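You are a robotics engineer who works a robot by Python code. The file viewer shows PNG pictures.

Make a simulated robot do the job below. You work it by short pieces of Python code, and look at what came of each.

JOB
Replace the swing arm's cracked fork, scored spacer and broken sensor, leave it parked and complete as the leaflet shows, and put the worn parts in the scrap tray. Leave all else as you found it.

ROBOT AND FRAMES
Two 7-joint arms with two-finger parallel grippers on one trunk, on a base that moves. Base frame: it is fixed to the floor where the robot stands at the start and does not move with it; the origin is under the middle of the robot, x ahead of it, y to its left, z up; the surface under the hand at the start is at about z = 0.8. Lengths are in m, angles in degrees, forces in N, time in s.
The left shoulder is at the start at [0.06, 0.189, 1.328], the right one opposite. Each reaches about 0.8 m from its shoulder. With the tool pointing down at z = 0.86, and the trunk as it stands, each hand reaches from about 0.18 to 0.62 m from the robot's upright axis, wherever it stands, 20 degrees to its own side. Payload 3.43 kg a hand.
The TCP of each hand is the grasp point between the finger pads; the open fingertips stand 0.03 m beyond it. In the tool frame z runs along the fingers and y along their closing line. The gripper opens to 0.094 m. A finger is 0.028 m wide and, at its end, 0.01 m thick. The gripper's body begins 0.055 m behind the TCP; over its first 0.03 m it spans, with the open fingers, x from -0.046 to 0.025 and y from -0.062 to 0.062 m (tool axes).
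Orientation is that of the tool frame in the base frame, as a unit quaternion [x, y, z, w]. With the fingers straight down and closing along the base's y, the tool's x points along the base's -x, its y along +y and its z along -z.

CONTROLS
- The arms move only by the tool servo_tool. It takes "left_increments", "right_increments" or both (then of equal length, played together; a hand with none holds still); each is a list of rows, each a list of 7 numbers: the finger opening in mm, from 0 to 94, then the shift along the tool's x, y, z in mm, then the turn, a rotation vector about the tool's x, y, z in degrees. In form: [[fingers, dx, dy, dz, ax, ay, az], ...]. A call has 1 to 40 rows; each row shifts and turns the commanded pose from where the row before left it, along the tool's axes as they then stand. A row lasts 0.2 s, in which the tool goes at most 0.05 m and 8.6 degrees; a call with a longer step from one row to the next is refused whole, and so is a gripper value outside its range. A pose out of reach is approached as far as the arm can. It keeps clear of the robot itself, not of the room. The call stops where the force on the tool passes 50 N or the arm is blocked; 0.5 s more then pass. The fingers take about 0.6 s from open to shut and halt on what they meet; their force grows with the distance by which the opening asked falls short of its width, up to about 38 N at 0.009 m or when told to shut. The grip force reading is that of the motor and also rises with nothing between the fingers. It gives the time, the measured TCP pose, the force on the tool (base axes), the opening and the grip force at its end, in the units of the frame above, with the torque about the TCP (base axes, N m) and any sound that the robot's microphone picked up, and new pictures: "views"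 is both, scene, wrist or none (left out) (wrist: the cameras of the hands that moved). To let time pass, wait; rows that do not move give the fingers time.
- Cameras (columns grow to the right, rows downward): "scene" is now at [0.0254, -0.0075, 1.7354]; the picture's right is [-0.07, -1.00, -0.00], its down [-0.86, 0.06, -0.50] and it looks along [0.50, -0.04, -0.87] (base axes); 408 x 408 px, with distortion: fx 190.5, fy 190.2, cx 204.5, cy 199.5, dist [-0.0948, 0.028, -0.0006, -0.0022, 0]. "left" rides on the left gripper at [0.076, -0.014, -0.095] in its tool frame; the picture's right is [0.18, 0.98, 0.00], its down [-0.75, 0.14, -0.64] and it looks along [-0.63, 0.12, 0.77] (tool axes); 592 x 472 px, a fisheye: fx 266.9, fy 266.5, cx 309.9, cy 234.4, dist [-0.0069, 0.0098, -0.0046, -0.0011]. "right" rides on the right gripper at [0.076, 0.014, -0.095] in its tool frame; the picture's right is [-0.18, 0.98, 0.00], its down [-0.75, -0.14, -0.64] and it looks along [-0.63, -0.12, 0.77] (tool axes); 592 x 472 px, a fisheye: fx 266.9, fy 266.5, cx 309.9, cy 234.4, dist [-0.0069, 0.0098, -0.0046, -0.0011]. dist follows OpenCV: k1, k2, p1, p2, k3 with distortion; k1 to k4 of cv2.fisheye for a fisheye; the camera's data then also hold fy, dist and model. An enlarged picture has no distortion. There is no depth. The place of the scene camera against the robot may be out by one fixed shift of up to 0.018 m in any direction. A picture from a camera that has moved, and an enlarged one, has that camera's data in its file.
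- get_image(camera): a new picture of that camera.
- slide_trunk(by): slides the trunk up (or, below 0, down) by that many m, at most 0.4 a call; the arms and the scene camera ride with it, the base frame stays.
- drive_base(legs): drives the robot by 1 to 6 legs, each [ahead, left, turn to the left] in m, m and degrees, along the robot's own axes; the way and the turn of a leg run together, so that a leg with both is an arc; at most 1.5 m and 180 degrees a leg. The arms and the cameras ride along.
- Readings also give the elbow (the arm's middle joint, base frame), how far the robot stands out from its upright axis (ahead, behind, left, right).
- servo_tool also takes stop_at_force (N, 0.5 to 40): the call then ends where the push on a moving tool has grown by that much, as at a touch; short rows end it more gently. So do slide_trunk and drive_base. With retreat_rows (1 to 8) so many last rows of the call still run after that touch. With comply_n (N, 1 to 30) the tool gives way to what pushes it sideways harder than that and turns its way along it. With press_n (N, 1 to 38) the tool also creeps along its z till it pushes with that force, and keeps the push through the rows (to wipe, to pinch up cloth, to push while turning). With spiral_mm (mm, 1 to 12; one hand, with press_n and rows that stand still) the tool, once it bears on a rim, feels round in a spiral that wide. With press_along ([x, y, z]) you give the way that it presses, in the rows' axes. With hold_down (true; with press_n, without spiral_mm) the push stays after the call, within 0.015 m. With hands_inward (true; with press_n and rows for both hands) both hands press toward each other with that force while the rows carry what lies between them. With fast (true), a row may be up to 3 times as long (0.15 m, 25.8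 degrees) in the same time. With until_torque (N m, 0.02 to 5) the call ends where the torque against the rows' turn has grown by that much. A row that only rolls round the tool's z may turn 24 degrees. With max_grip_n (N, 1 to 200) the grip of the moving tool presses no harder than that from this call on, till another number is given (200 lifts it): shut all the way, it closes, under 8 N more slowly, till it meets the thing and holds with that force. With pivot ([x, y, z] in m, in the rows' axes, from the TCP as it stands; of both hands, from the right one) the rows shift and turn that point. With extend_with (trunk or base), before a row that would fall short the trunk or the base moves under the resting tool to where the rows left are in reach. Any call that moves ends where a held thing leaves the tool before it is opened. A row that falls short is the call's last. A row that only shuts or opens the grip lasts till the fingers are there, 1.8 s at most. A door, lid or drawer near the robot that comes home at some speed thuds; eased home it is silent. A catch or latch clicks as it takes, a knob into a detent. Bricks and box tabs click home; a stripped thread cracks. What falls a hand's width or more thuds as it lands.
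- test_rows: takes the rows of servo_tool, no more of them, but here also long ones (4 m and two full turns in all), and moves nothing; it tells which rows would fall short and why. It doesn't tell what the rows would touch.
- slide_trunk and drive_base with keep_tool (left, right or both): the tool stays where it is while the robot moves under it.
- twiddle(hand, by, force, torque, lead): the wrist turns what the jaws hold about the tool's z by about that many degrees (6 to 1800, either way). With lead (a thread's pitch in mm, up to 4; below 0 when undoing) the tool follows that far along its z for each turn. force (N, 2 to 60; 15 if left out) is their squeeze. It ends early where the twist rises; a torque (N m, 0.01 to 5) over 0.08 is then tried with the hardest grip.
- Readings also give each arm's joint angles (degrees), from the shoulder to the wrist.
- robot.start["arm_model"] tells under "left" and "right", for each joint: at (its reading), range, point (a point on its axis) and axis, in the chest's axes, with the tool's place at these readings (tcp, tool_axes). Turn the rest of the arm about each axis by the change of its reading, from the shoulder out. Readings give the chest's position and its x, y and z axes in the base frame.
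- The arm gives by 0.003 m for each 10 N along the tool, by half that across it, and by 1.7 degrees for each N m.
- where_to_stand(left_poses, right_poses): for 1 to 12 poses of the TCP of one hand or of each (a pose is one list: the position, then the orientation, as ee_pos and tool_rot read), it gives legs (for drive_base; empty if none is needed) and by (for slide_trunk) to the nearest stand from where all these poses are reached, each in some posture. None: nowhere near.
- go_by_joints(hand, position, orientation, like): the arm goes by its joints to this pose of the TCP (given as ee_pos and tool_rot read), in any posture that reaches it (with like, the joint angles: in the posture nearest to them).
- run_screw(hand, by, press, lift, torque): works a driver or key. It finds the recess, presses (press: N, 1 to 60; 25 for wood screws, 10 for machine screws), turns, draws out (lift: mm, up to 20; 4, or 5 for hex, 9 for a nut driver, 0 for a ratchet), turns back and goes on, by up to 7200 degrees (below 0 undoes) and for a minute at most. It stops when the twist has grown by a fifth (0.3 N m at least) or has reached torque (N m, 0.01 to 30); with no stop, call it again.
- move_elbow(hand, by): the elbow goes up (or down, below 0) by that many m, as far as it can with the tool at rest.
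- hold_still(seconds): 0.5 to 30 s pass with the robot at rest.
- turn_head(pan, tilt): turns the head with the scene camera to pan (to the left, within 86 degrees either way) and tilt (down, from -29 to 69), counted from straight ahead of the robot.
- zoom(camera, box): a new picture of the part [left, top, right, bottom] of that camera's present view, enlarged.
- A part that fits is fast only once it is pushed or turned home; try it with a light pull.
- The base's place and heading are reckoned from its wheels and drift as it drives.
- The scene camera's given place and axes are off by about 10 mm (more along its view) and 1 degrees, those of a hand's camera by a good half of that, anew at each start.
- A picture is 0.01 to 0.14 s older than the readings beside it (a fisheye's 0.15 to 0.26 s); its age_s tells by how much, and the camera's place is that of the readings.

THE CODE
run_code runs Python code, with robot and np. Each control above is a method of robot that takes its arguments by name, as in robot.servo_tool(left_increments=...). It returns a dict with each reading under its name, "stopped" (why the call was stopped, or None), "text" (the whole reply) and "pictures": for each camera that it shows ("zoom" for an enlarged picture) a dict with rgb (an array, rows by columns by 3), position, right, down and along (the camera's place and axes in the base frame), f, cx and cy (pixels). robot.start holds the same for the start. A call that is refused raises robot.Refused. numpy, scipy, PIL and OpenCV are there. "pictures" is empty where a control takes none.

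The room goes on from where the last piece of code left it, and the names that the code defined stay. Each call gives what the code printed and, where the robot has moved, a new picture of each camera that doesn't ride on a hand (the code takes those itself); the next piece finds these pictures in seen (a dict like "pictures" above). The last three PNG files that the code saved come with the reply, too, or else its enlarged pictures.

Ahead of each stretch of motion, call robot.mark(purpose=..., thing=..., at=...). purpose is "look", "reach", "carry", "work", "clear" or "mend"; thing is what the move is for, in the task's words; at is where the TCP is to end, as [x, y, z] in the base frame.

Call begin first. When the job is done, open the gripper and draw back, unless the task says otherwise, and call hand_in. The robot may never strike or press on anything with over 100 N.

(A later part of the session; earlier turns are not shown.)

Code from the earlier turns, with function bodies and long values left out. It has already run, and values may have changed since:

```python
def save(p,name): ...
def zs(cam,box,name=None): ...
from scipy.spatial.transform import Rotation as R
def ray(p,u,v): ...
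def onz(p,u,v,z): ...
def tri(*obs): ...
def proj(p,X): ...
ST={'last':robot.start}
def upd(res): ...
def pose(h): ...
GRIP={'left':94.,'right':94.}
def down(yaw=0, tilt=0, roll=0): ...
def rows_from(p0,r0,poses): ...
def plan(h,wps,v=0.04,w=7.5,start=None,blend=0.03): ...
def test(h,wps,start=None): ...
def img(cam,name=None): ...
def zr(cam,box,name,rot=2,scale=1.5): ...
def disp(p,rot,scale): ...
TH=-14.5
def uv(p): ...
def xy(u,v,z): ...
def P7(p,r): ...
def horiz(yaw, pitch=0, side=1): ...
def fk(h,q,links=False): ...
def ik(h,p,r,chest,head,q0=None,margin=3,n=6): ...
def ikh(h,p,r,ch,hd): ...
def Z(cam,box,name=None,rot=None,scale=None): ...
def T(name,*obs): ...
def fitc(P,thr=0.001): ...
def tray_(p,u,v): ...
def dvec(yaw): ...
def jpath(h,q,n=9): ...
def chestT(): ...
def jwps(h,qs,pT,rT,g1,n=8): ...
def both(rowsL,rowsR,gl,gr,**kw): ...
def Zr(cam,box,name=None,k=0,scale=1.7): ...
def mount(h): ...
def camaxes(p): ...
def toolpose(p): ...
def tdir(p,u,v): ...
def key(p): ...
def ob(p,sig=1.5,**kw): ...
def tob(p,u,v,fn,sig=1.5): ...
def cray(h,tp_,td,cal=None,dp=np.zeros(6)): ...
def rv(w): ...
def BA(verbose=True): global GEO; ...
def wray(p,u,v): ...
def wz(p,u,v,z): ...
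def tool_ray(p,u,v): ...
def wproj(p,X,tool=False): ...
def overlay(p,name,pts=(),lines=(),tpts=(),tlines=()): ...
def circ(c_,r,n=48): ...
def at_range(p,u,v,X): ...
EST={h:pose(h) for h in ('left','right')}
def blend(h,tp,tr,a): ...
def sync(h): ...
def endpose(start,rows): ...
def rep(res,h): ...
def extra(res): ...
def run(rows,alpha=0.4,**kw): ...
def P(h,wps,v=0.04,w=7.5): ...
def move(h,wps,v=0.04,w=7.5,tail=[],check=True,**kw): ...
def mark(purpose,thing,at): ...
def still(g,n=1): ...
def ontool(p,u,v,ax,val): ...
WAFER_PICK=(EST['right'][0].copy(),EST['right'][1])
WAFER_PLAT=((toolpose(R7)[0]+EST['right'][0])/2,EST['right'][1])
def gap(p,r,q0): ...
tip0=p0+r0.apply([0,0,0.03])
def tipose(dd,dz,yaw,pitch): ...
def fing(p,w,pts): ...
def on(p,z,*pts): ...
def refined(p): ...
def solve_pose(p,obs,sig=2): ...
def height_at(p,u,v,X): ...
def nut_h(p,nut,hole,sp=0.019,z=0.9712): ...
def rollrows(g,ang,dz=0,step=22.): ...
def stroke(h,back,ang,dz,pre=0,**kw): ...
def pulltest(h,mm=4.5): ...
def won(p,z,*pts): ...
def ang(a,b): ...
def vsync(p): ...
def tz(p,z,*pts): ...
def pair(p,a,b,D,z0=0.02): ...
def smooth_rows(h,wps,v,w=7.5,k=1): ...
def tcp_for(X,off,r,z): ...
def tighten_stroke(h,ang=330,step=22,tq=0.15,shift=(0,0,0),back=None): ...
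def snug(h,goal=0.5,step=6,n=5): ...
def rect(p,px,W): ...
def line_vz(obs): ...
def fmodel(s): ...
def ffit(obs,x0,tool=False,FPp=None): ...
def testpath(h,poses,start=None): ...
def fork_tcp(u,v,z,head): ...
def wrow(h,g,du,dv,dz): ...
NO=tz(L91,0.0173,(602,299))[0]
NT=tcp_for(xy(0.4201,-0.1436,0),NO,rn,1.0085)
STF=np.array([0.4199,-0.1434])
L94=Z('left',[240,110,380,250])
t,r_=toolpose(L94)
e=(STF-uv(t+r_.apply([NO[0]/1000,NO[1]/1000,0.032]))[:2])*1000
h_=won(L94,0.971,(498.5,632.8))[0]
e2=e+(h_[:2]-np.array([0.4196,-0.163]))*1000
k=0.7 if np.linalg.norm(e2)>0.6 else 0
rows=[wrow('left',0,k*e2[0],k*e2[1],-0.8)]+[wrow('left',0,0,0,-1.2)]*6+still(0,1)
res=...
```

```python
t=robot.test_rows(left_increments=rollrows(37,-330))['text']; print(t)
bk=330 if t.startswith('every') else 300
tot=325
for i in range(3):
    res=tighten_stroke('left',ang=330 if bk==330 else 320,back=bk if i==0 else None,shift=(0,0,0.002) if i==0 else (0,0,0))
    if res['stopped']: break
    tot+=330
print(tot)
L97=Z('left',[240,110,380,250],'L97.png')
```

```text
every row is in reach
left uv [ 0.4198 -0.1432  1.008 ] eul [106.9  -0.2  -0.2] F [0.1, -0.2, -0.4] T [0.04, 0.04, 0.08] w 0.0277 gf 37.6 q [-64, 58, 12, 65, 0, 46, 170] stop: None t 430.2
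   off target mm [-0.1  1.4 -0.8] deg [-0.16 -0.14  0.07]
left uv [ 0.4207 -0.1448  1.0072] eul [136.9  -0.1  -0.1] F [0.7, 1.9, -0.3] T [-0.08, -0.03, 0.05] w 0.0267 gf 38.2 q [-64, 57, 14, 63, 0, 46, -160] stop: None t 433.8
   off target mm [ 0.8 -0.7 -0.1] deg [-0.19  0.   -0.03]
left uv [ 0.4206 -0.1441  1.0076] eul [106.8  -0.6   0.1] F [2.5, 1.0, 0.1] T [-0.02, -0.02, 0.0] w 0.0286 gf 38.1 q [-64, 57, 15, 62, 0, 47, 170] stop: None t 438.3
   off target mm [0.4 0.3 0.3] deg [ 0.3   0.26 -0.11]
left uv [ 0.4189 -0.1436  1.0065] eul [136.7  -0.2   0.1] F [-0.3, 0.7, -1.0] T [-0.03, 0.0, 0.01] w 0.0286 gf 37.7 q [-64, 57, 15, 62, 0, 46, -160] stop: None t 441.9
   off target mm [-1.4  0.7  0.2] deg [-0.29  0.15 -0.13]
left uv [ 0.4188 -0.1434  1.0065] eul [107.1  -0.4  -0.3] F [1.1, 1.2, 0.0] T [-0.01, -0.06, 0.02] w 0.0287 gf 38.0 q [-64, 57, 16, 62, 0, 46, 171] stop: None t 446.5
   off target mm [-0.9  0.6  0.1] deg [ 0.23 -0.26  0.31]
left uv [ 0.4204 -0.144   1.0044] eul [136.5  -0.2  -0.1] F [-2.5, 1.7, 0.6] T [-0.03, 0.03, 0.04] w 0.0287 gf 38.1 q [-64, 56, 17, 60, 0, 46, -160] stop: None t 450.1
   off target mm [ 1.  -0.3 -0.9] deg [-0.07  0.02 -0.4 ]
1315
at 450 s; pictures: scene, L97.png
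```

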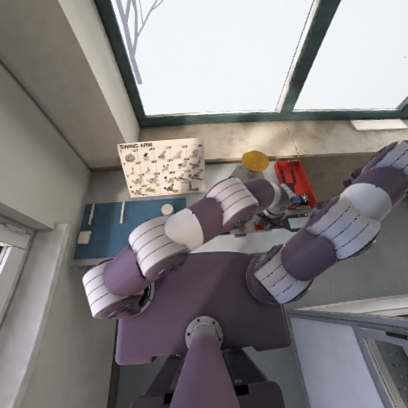

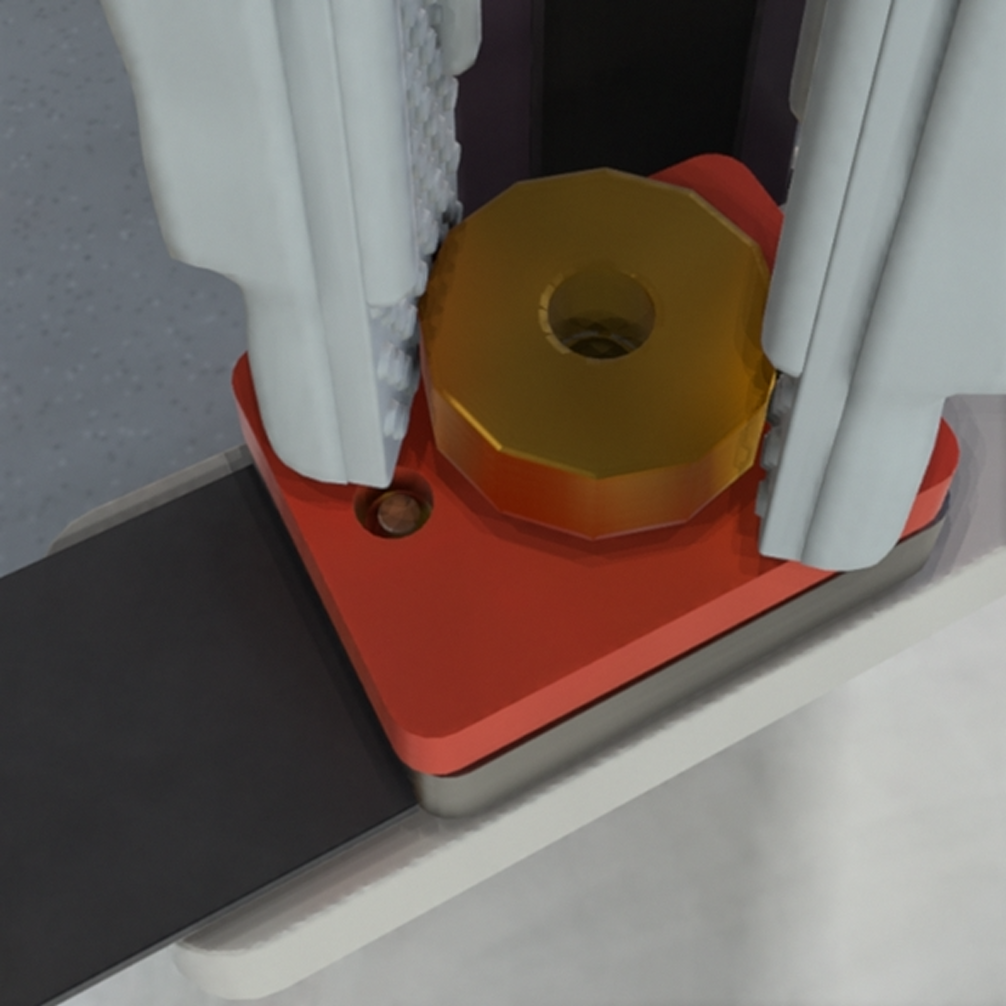

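```python
res=tighten_stroke('left',ang=330,step=9,tq=0.3,shift=(0,0,0.0008))
L98=Z('left',[240,110,380,250],'L98.png')
```

```text
left uv [ 0.4188 -0.1433  1.0051] eul [106.8  -0.4   0.1] F [-1.9, -0.1, -0.2] T [-0.04, 0.07, 0.01] w 0.027 gf 37.4 q [-64, 56, 18, 59, 0, 47, 170] stop: None t 454.6
   off target mm [-1.   0.6 -0.6] deg [0.08 0.15 0.02]
left uv [ 0.4196 -0.1443  1.0044] eul [-101.8    0.1    0.1] F [-0.5, -0.3, -0.1] T [-0.04, -0.03, -0.22] w 0.0267 gf 37.9 q [-64, 56, 18, 60, 0, 46, -38] stop: stopped in row 25 (left hand): the torque grew by the amount asked; the commanded pose is now the measured one t 461.7
   off target mm [ 0.2 -0.7  0.1] deg [ -0.12  -0.54 121.44]
   > stopped in row 25 (left hand): the torque grew by the amount asked; the commanded pose is now the measured one
at 462 s; pictures: scene, L98.png
```

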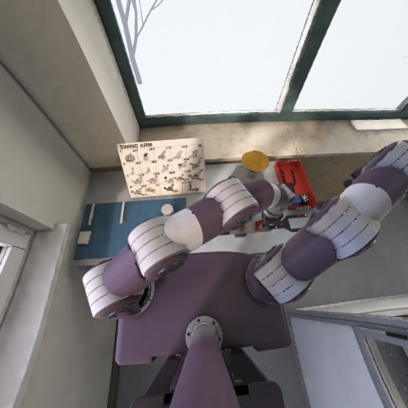

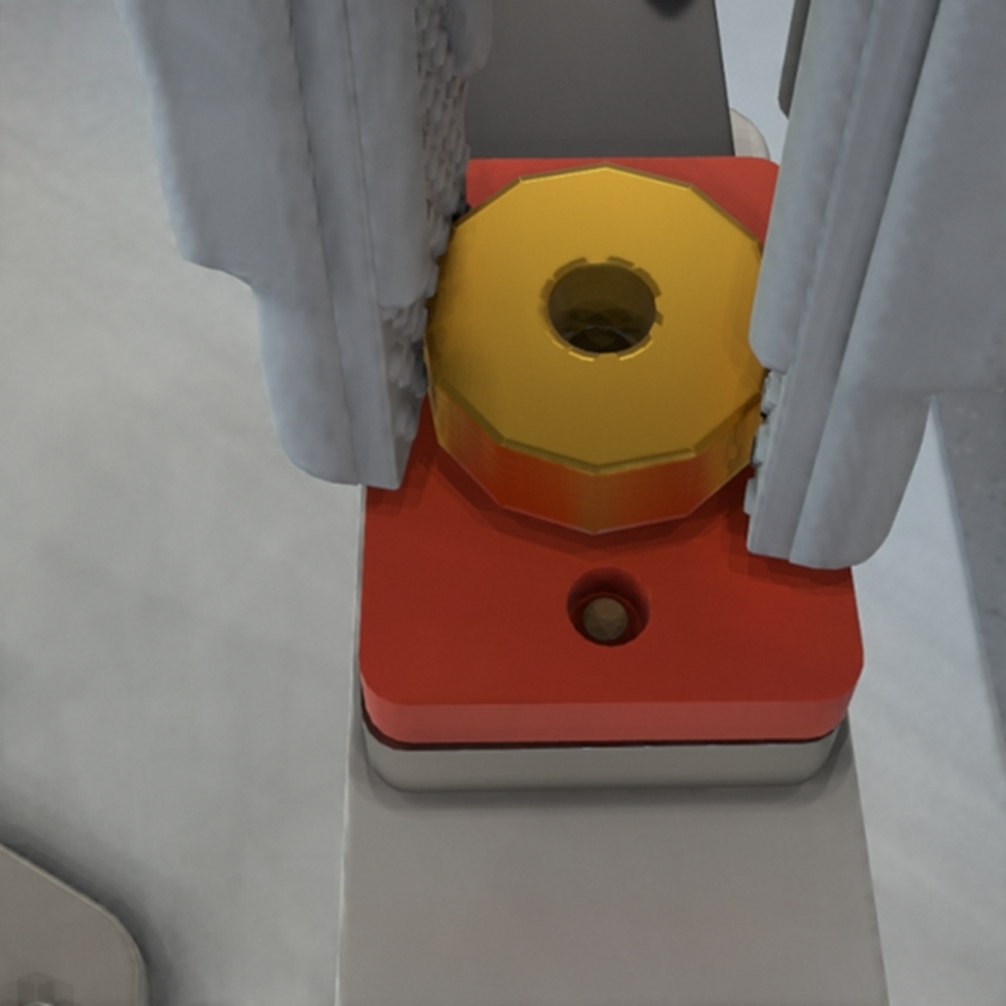

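```python
res=snug('left',goal=0.40,step=8,n=5)
L99=Z('left',[240,110,380,250],'L99.png')
```

```text
left uv [ 0.4206 -0.1442  1.0044] eul [-109.     0.1    0.1] F [-0.5, -0.1, -0.3] T [-0.02, -0.06, 0.27] w 0.0267 gf 37.7 q [-64, 56, 18, 60, 0, 46, -45] stop: None t 462.4
   off target mm [1.  0.2 0. ] deg [-0.01 -0.01  0.77]
left uv [ 0.4205 -0.1442  1.0044] eul [-117.     0.1    0. ] F [0.4, 0.3, -0.7] T [-0.05, -0.06, 0.39] w 0.0268 gf 37.7 q [-64, 56, 19, 60, 0, 46, -53] stop: None t 463.1
   off target mm [0.5 0.1 0. ] deg [-0.01 -0.01  0.52]
left uv [ 0.4204 -0.1441  1.0043] eul [-124.8    0.    -0.1] F [-1.3, 1.2, -1.4] T [-0.03, 0.01, 0.36] w 0.0268 gf 37.8 q [-64, 56, 19, 60, 0, 46, -61] stop: None t 463.8
   off target mm [ 0.2  0.1 -0.1] deg [0.02 0.15 0.54]
left uv [ 0.4203 -0.1442  1.0043] eul [-132.9    0.     0. ] F [-0.6, 1.1, -1.2] T [-0.09, -0.03, 0.4] w 0.0268 gf 38.2 q [-64, 56, 19, 60, 0, 46, -69] stop: None t 464.6
   off target mm [ 0.   0.  -0.1] deg [-0.08  0.02  0.21]
left uv [ 0.4203 -0.1442  1.0043] eul [-140.4    0.2   -0.2] F [-2.6, 3.0, 0.5] T [-0.01, -0.06, 0.45] w 0.0268 gf 37.8 q [-64, 56, 18, 59, 0, 46, -77] stop: None t 465.2
   off target mm [ 0.  0. -0.] deg [0.21 0.02 0.56]
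at 465 s; pictures: scene, L99.png
```

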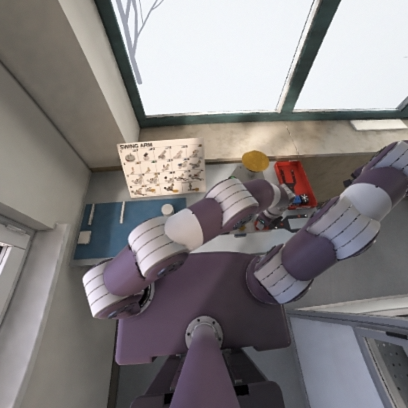

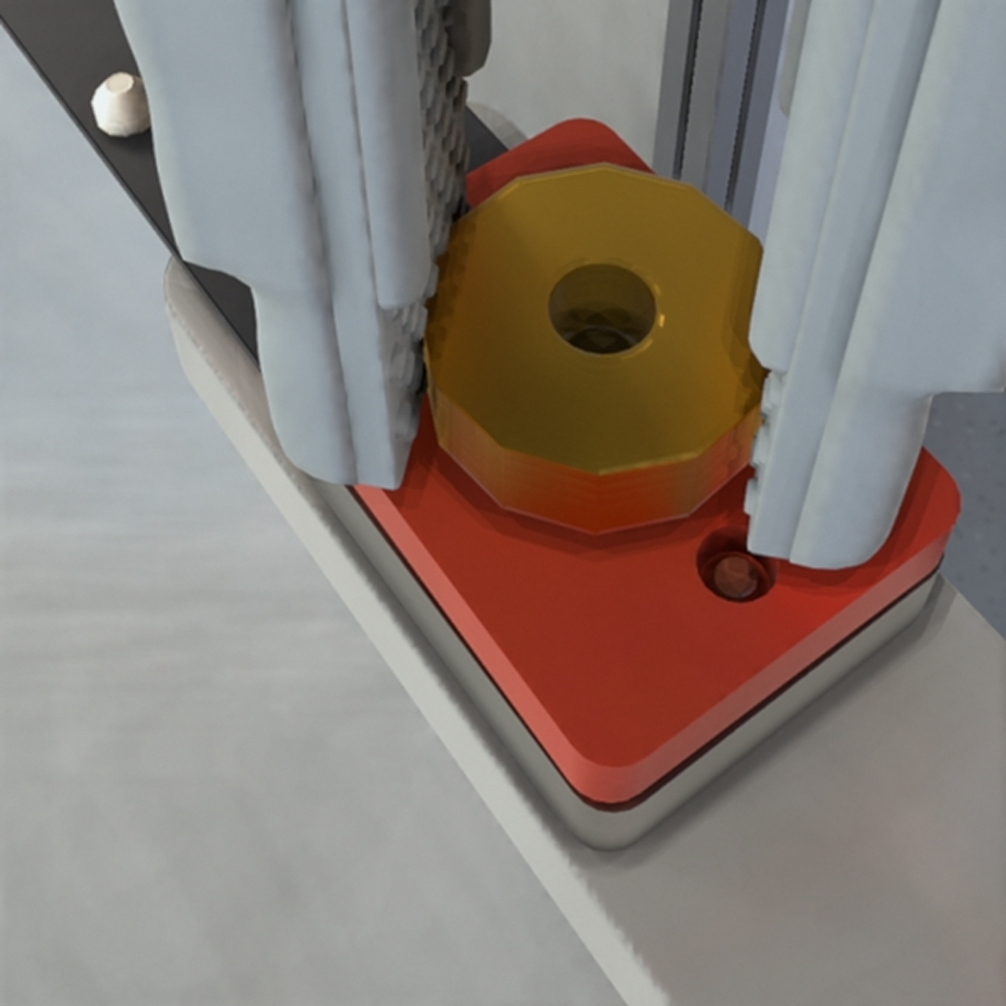

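```python
sync('left'); GRIP['left']=40
LREST=xy(0.52,0.14,1.11)
rows=still(40,2)+smooth_rows('left',[(xy(0.4203,-0.143,1.045),down(TH-140),42,0.02),(xy(0.44,-0.06,1.08),down(TH-120,6),50),(LREST,down(TH-85,25),60)],0.04)+still(60,1)
t=robot.test_rows(left_increments=rows)['text']; print(len(rows),t); assert t.startswith('every')
mark('clear','fork nut',LREST)
res=run({'left':rows})
L100=Z('left',[150,80,470,400],'L100.png')
S82=Z('scene',[225,185,315,275],'S82.png')
S83=Z('scene',[232,135,282,185],'S83.png')
```

```text
17 every row is in reach
left uv [0.5248 0.139  1.1097] eul [-86.2 -25.5  -0.1] F [-0.9, -0.2, 0.4] T [0.03, -0.03, 0.01] w 0.0595 gf 0.0 q [-15, 8, 43, 97, 48, 33, -112] stop: None t 469.4
   off target mm [ 4.8 -1.  -0.3] deg [-0.46  0.03 -1.25]
at 469 s; pictures: scene, L100.png, S82.png, S83.png
```

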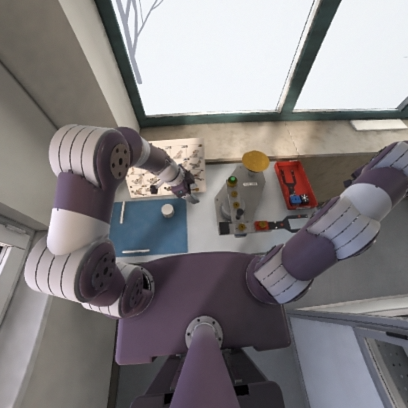

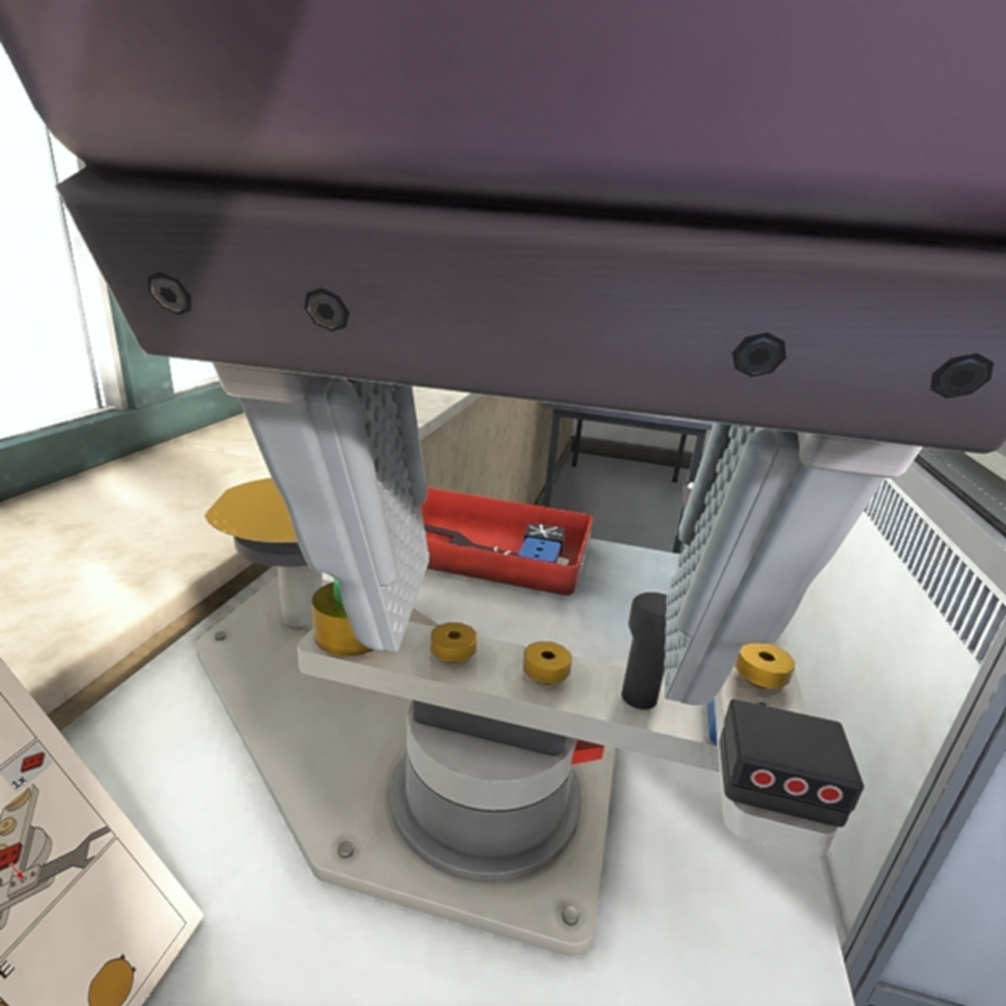

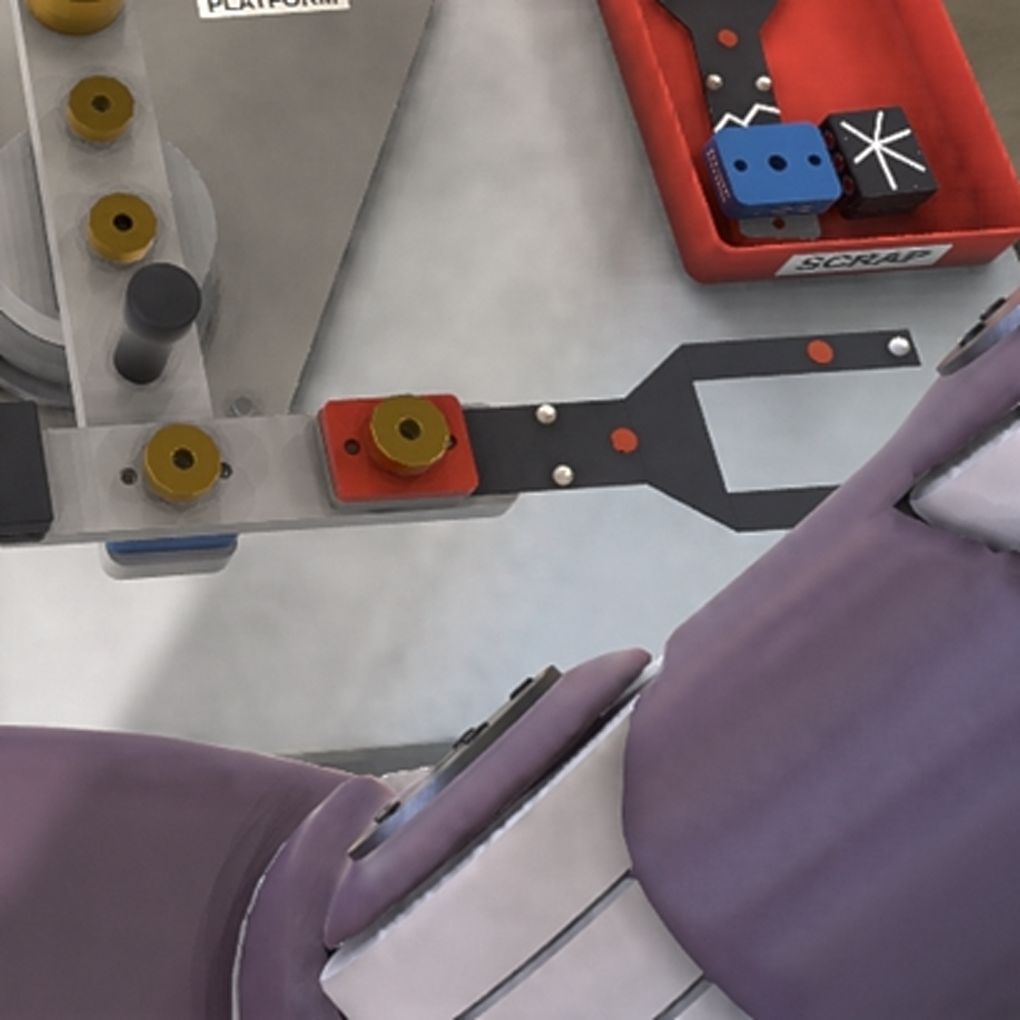

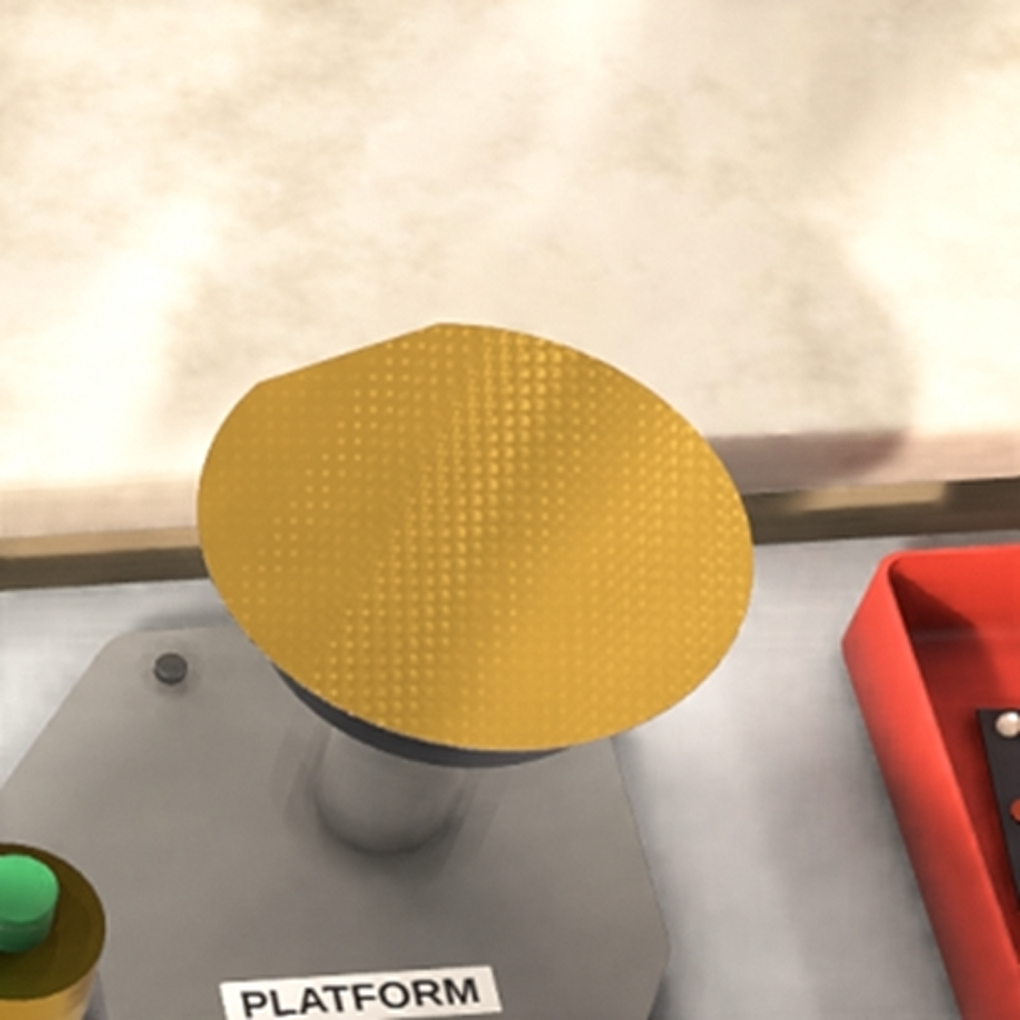

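```python
print('fork',won(S82,0.9606,(547,411),(564,473)),won(S82,0.957,(624,440),(820,351)),won(S82,0.959,(900,344)),won(S82,0.986,(409,428)),won(S82,0.8145,(242,405)),sep='\n')
rim=won(S83,0.9342,(198,510),(225,600),(300,688),(420,741),(520,750),(640,722),(725,650),(753,555),(720,460),(620,372),(520,333),(215,435))
print(fitc(rim[:,:2])); print('flat',won(S83,0.9342,(258,383),(440,323)),'bolt3',won(S83,0.8148,(171,667)))
print(uv(WAFER_PLAT[0]),uv(WAFER_PICK[0]),uv(tip0))
po,ro=tipose(0.07,0.06,28,22); print(uv(po))
ch=np.array(ST['last']['chest position']); Rb=R.from_euler('z',-14.5,degrees=True); print(ch)
q0=np.array(ST['last']['right_joint angles']); q1,e=ik('right',po,ro,ch,-14.5,q0=[46,66,20,71,-84,-64,116],n=1); print(q0,q1.round(),e)
for s in np.linspace(0,1,6):
    p_,A,pts=fk('right',q0+s*(q1-q0),True); w=lambda x:uv(ch+Rb.apply(x)).round(3).tolist()
    print(round(s,1),'tip',w(p_+A[:,2]*0.03),'cam',w(p_+A@np.array([0.076,0.014,-0.095])),'wrist',w(pts[5]),'elbow',w(pts[3]))
```

```text
fork
[[ 0.4329 -0.2093  0.9606]
 [ 0.4066 -0.2092  0.9606]]
[[ 0.4197 -0.2384  0.957 ]
 [ 0.4514 -0.3294  0.957 ]]
[[ 0.4511 -0.362   0.959 ]]
[[ 0.4207 -0.1432  0.986 ]]
[[ 0.5021 -0.1287  0.8145]]
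(array([ 0.8017, -0.2086,  0.0751]), np.float64(0.00024228087721840652))
flat [[ 0.8584 -0.1595  0.9342]
 [ 0.8767 -0.2149  0.9342]] bolt3 [[ 0.8541 -0.1548  0.8148]]
[ 0.7323 -0.2539  0.9339] [ 0.3414 -0.3102  0.9559] [ 0.7573 -0.2378  0.9338]
[ 0.6761 -0.292   1.005 ]
[0.1598 0.0894 1.2732]
[55.9 38.  22.9 67.  -8.6 33.1 20.6] [ 45.  67.  19.  69. -84. -63. 117.] 1.1220298946025162e-06
0.0 tip [0.492, -0.54, 1.087] cam [0.466, -0.428, 1.179] wrist [0.464, -0.465, 1.308] elbow [0.332, -0.271, 1.446]
0.2 tip [0.539, -0.574, 1.068] cam [0.503, -0.446, 1.13] wrist [0.48, -0.456, 1.262] elbow [0.349, -0.278, 1.422]
0.4 tip [0.607, -0.564, 1.051] cam [0.547, -0.437, 1.093] wrist [0.492, -0.442, 1.216] elbow [0.366, -0.282, 1.396]
0.6 tip [0.673, -0.504, 1.03] cam [0.582, -0.394, 1.067] wrist [0.501, -0.425, 1.17] elbow [0.381, -0.284, 1.37]
0.8 tip [0.71, -0.401, 1.008] cam [0.591, -0.328, 1.053] wrist [0.507, -0.405, 1.125] elbow [0.395, -0.283, 1.342]
1.0 tip [0.701, -0.279, 0.994] cam [0.567, -0.264, 1.054] wrist [0.508, -0.381, 1.082] elbow [0.407, -0.279, 1.313]
at 469 s; pictures: none, as the robot has not moved
```

```python
mark('reach','wafer',WAFER_PLAT[0])
res=upd(robot.go_by_joints(hand='right',position=[float(x) for x in po],orientation=[float(x) for x in ro.as_quat()],like=[46,66,20,71,-84,-64,116]))
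rep(res,'right'); extra(res); sync('right'); print(uv(pose('right')[0]-po)*1000, uv(np.array(res['right_elbow'])), res['chest position'])
```

```text
right uv [ 0.6755 -0.2936  1.0042] eul [-62.2   0.1  68. ] F [0.5, -0.1, -0.2] T [0.02, 0.01, -0.01] w 0.0158 gf 0.1 q [45, 67, 18, 70, -84, -63, 116] stop: None t 472.1
[-0.5393 -1.5914 -0.8487] [ 0.4078 -0.2812  1.3163] [0.1597, 0.0901, 1.2776]
at 472 s; pictures: scene
```

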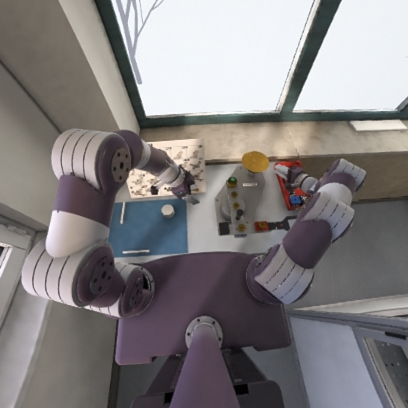

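```python
GRIP['right']=16
pa,ra=tipose(0.034,0,33,11)
rows=smooth_rows('right',[(*tipose(0.05,0.015,32,15),14,0.02),(pa,ra,14,0.012)],0.02,w=4)+still(14,2)
t=robot.test_rows(right_increments=rows)['text']; print(len(rows),t); assert t.startswith('every')
res=run({'right':rows})
def clear_of_fork(q,ch):
    p_,A,pts=fk('right',q,True); W=[uv(np.array(ch)+Rb.apply(x)) for x in pts]
    F=np.array([[0.46,v,0.957] for v in np.linspace(-0.27,-0.37,11)]+[[0.451,-0.361,0.96]])
    out=[]
    for a,b in ((W[3],W[4]),(W[4],W[5]),(W[5],W[6])):
        S=np.linspace(a,b,30); out.append(round(float(np.linalg.norm(S[:,None]-F[None],axis=2).min()),3))
    return out,[w.round(3).tolist() for w in W[3:]]
print('now',clear_of_fork(res['right_joint angles'],res['chest position']))
print('before',clear_of_fork([40,111,1,29,-76,-79,127],[0.16,0.09,1.275]))
R45=Zr('right',[220,90,400,270],'R45.png',k=1)
```

```text
10 every row is in reach
right uv [ 0.7063 -0.2713  0.9409] eul [-56.6  -0.   78.9] F [0.4, 0.3, -0.4] T [0.03, 0.0, -0.02] w 0.014 gf 0.1 q [43, 94, 10, 46, -84, -74, 121] stop: None t 474.1
   off target mm [1.3 2.5 1.4] deg [-0.05  0.03  0.35]
now ([0.184, 0.081, 0.081], [[0.414, -0.268, 1.198], [0.468, -0.318, 1.141], [0.536, -0.382, 0.983], [0.594, -0.344, 0.969]])
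before ([0.126, 0.074, 0.1], [[0.407, -0.242, 1.128], [0.47, -0.295, 1.082], [0.558, -0.369, 0.939], [0.618, -0.332, 0.94]])
at 474 s; pictures: scene, R45.png
```

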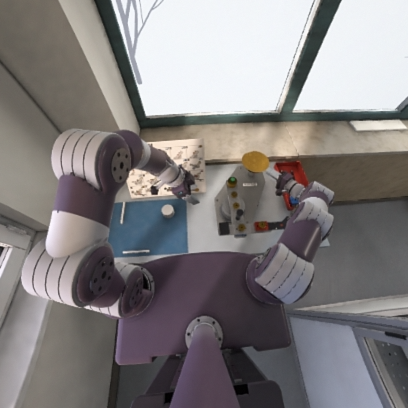

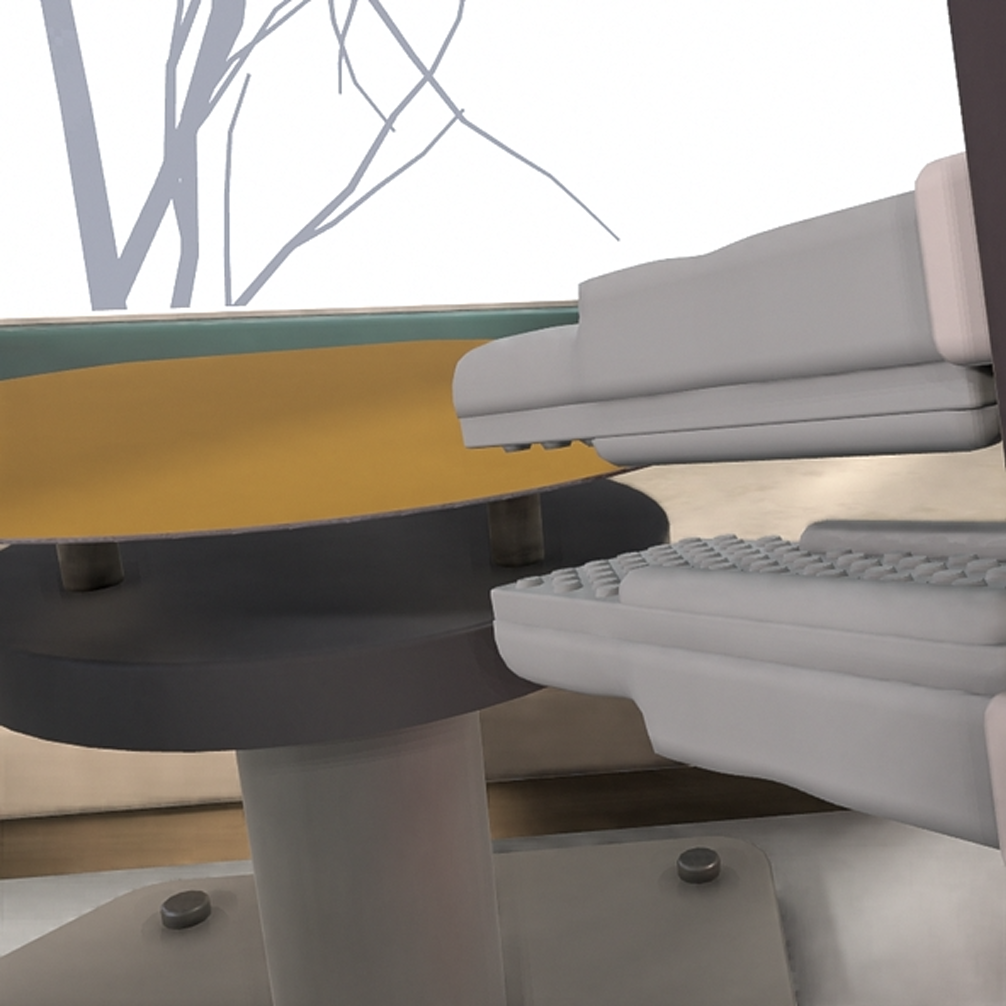

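```python
EST['right']=(pa+(pose('right')[0]-pa)*0.5,ra)
WP=(WAFER_PLAT[0]+[0,0,0.0002],horiz(TH+33))
rows=smooth_rows('right',[(*tipose(0.012,0,33,4),13),(WP[0],WP[1],13)],0.005,w=2)+still(13,2)
t=robot.test_rows(right_increments=rows)['text']; print(len(rows),t); assert t.startswith('every')
res=run({'right':rows},stop_at_force=3.5)
print('now',clear_of_fork(res['right_joint angles'],res['chest position']))
R46=Zr('right',[220,90,400,270],'R46.png',k=1)
S84=Z('scene',[232,135,292,195],'S84.png')
```

```text
12 every row is in reach
right uv [ 0.7332 -0.2533  0.9342] eul [-57.    0.1  90. ] F [-0.2, 0.2, -0.8] T [0.0, 0.01, -0.01] w 0.014 gf 0.1 q [40, 113, 0, 28, -76, -79, 128] stop: None t 476.7
   off target mm [0.8 0.6 0.1] deg [ 0.03  0.08 -0.04]
now ([0.122, 0.073, 0.101], [[0.406, -0.238, 1.124], [0.469, -0.29, 1.079], [0.559, -0.364, 0.936], [0.617, -0.326, 0.936]])
at 477 s; pictures: scene, R46.png, S84.png
```

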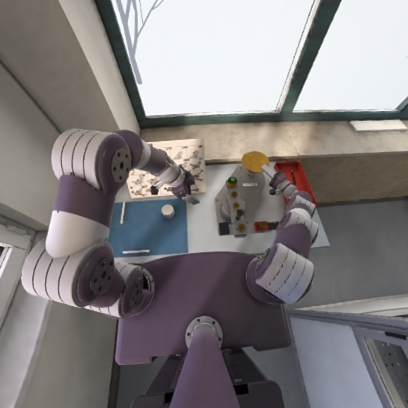

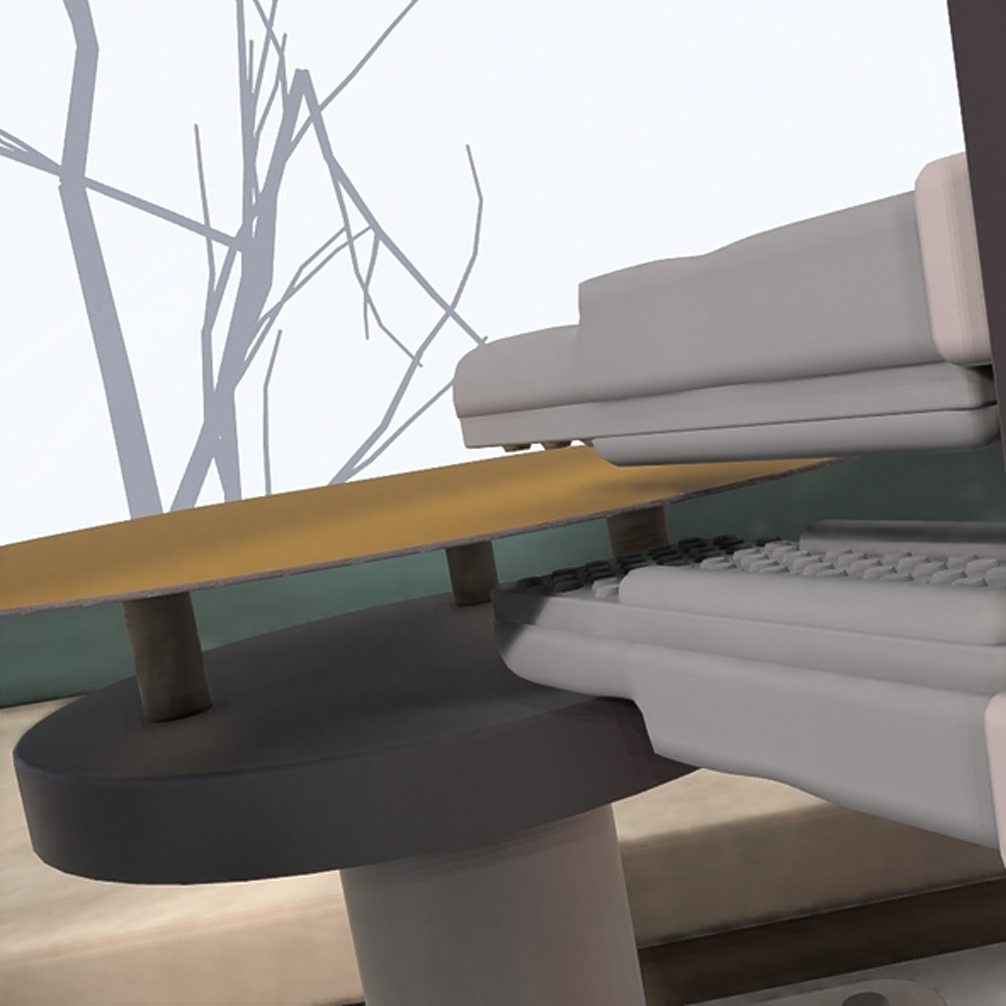

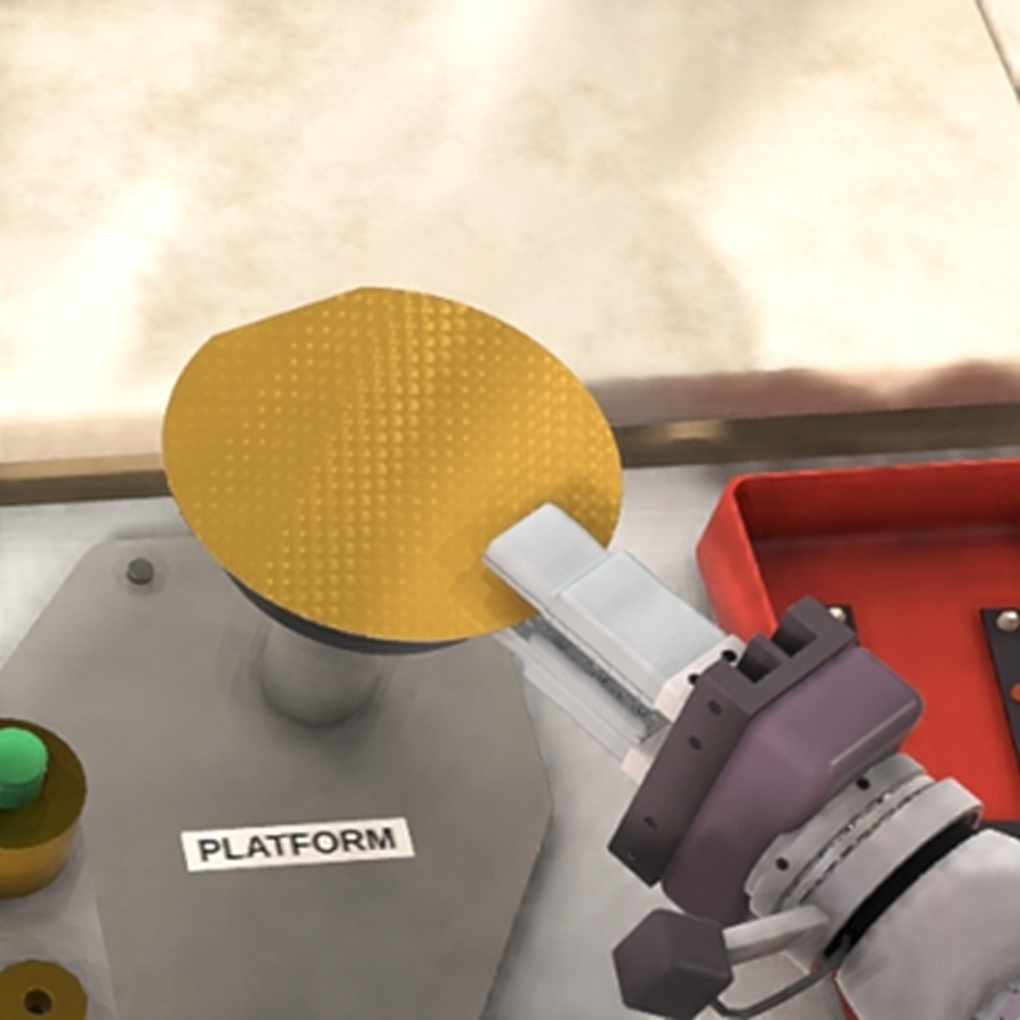

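```python
res=run({'right':still(0,3)},max_grip_n=15)
R47=Zr('right',[220,90,400,270],'R47.png',k=1)
WT=(xy(0.3405,-0.3098,0.9566),horiz(TH+15))
wps=[(xy(0.7325,-0.254,0.955),horiz(TH+33),0,0.008),(xy(0.72,-0.26,1.01),horiz(TH+32),0,0.02),(xy(0.66,-0.28,1.045),horiz(TH+29),0),(xy(0.52,-0.30,1.045),horiz(TH+22),0),(xy(0.375,-0.31,1.04),horiz(TH+15),0),(xy(0.3405,-0.3098,1.01),horiz(TH+15),0,0.02),(xy(0.3405,-0.3098,0.985),horiz(TH+15),0,0.012)]
rows=smooth_rows('right',wps,0.028,w=4)+still(0,2)
t=robot.test_rows(right_increments=rows)['text']; print(len(rows),t)
```

```text
right uv [ 0.7322 -0.2534  0.9339] eul [-57.   -0.1  89.6] F [0.9, -0.7, 0.0] T [-0.03, 0.0, -0.02] w 0.0 gf 35.9 q [40, 111, 1, 29, -76, -79, 127] stop: None t 477.9
   off target mm [-0.5  0.3 -0.2] deg [-0.33  0.27 -0.  ]
28 every row is in reach
at 478 s; pictures: scene, R47.png
```

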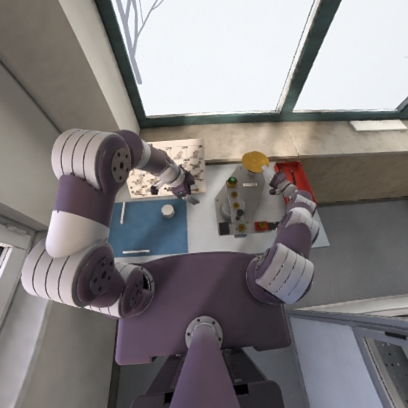

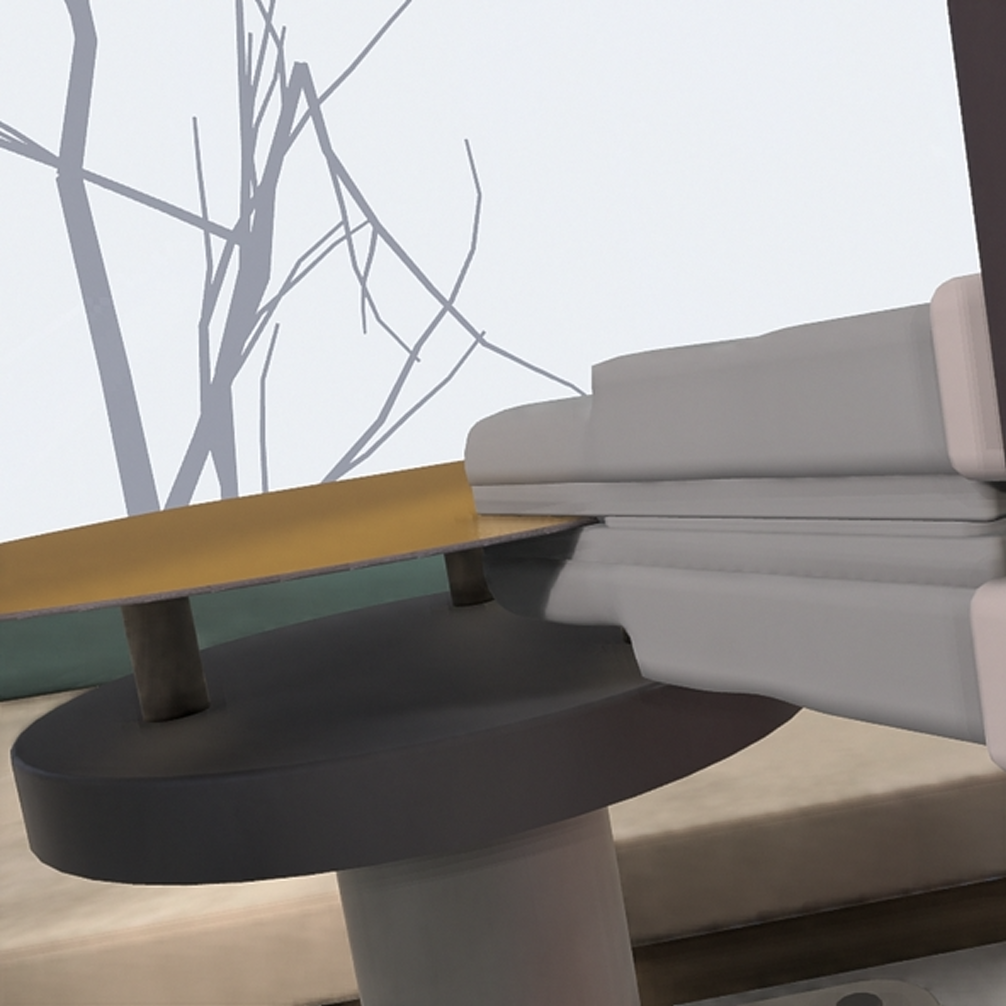

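```python
S85=Z('scene',[232,135,292,195]); G0=toolpose(R47); print(uv(G0[0]))
mark('carry','wafer',WT[0])
res=run({'right':rows})
R48=Zr('right',[200,40,420,260],'R48.png',k=1)
S86=Z('scene',[235,190,315,270],'S86.png')
save(S85,'S85.png'); print(uv(np.array(res['right_elbow'])))
```

```text
[ 0.7328 -0.2534  0.9349]
right uv [ 0.3397 -0.3111  0.9846] eul [-74.8  -0.1  90.3] F [0.5, -0.5, 0.5] T [0.0, -0.01, 0.02] w 0.0 gf 35.5 q [99, 70, 35, 79, -114, -88, 86] stop: None t 483.6
   off target mm [-0.8 -1.3 -0.4] deg [-0.02 -0.36  0.19]
[ 0.1408 -0.3503  1.2572]
at 484 s; pictures: scene, R48.png, S86.png, S85.png
```

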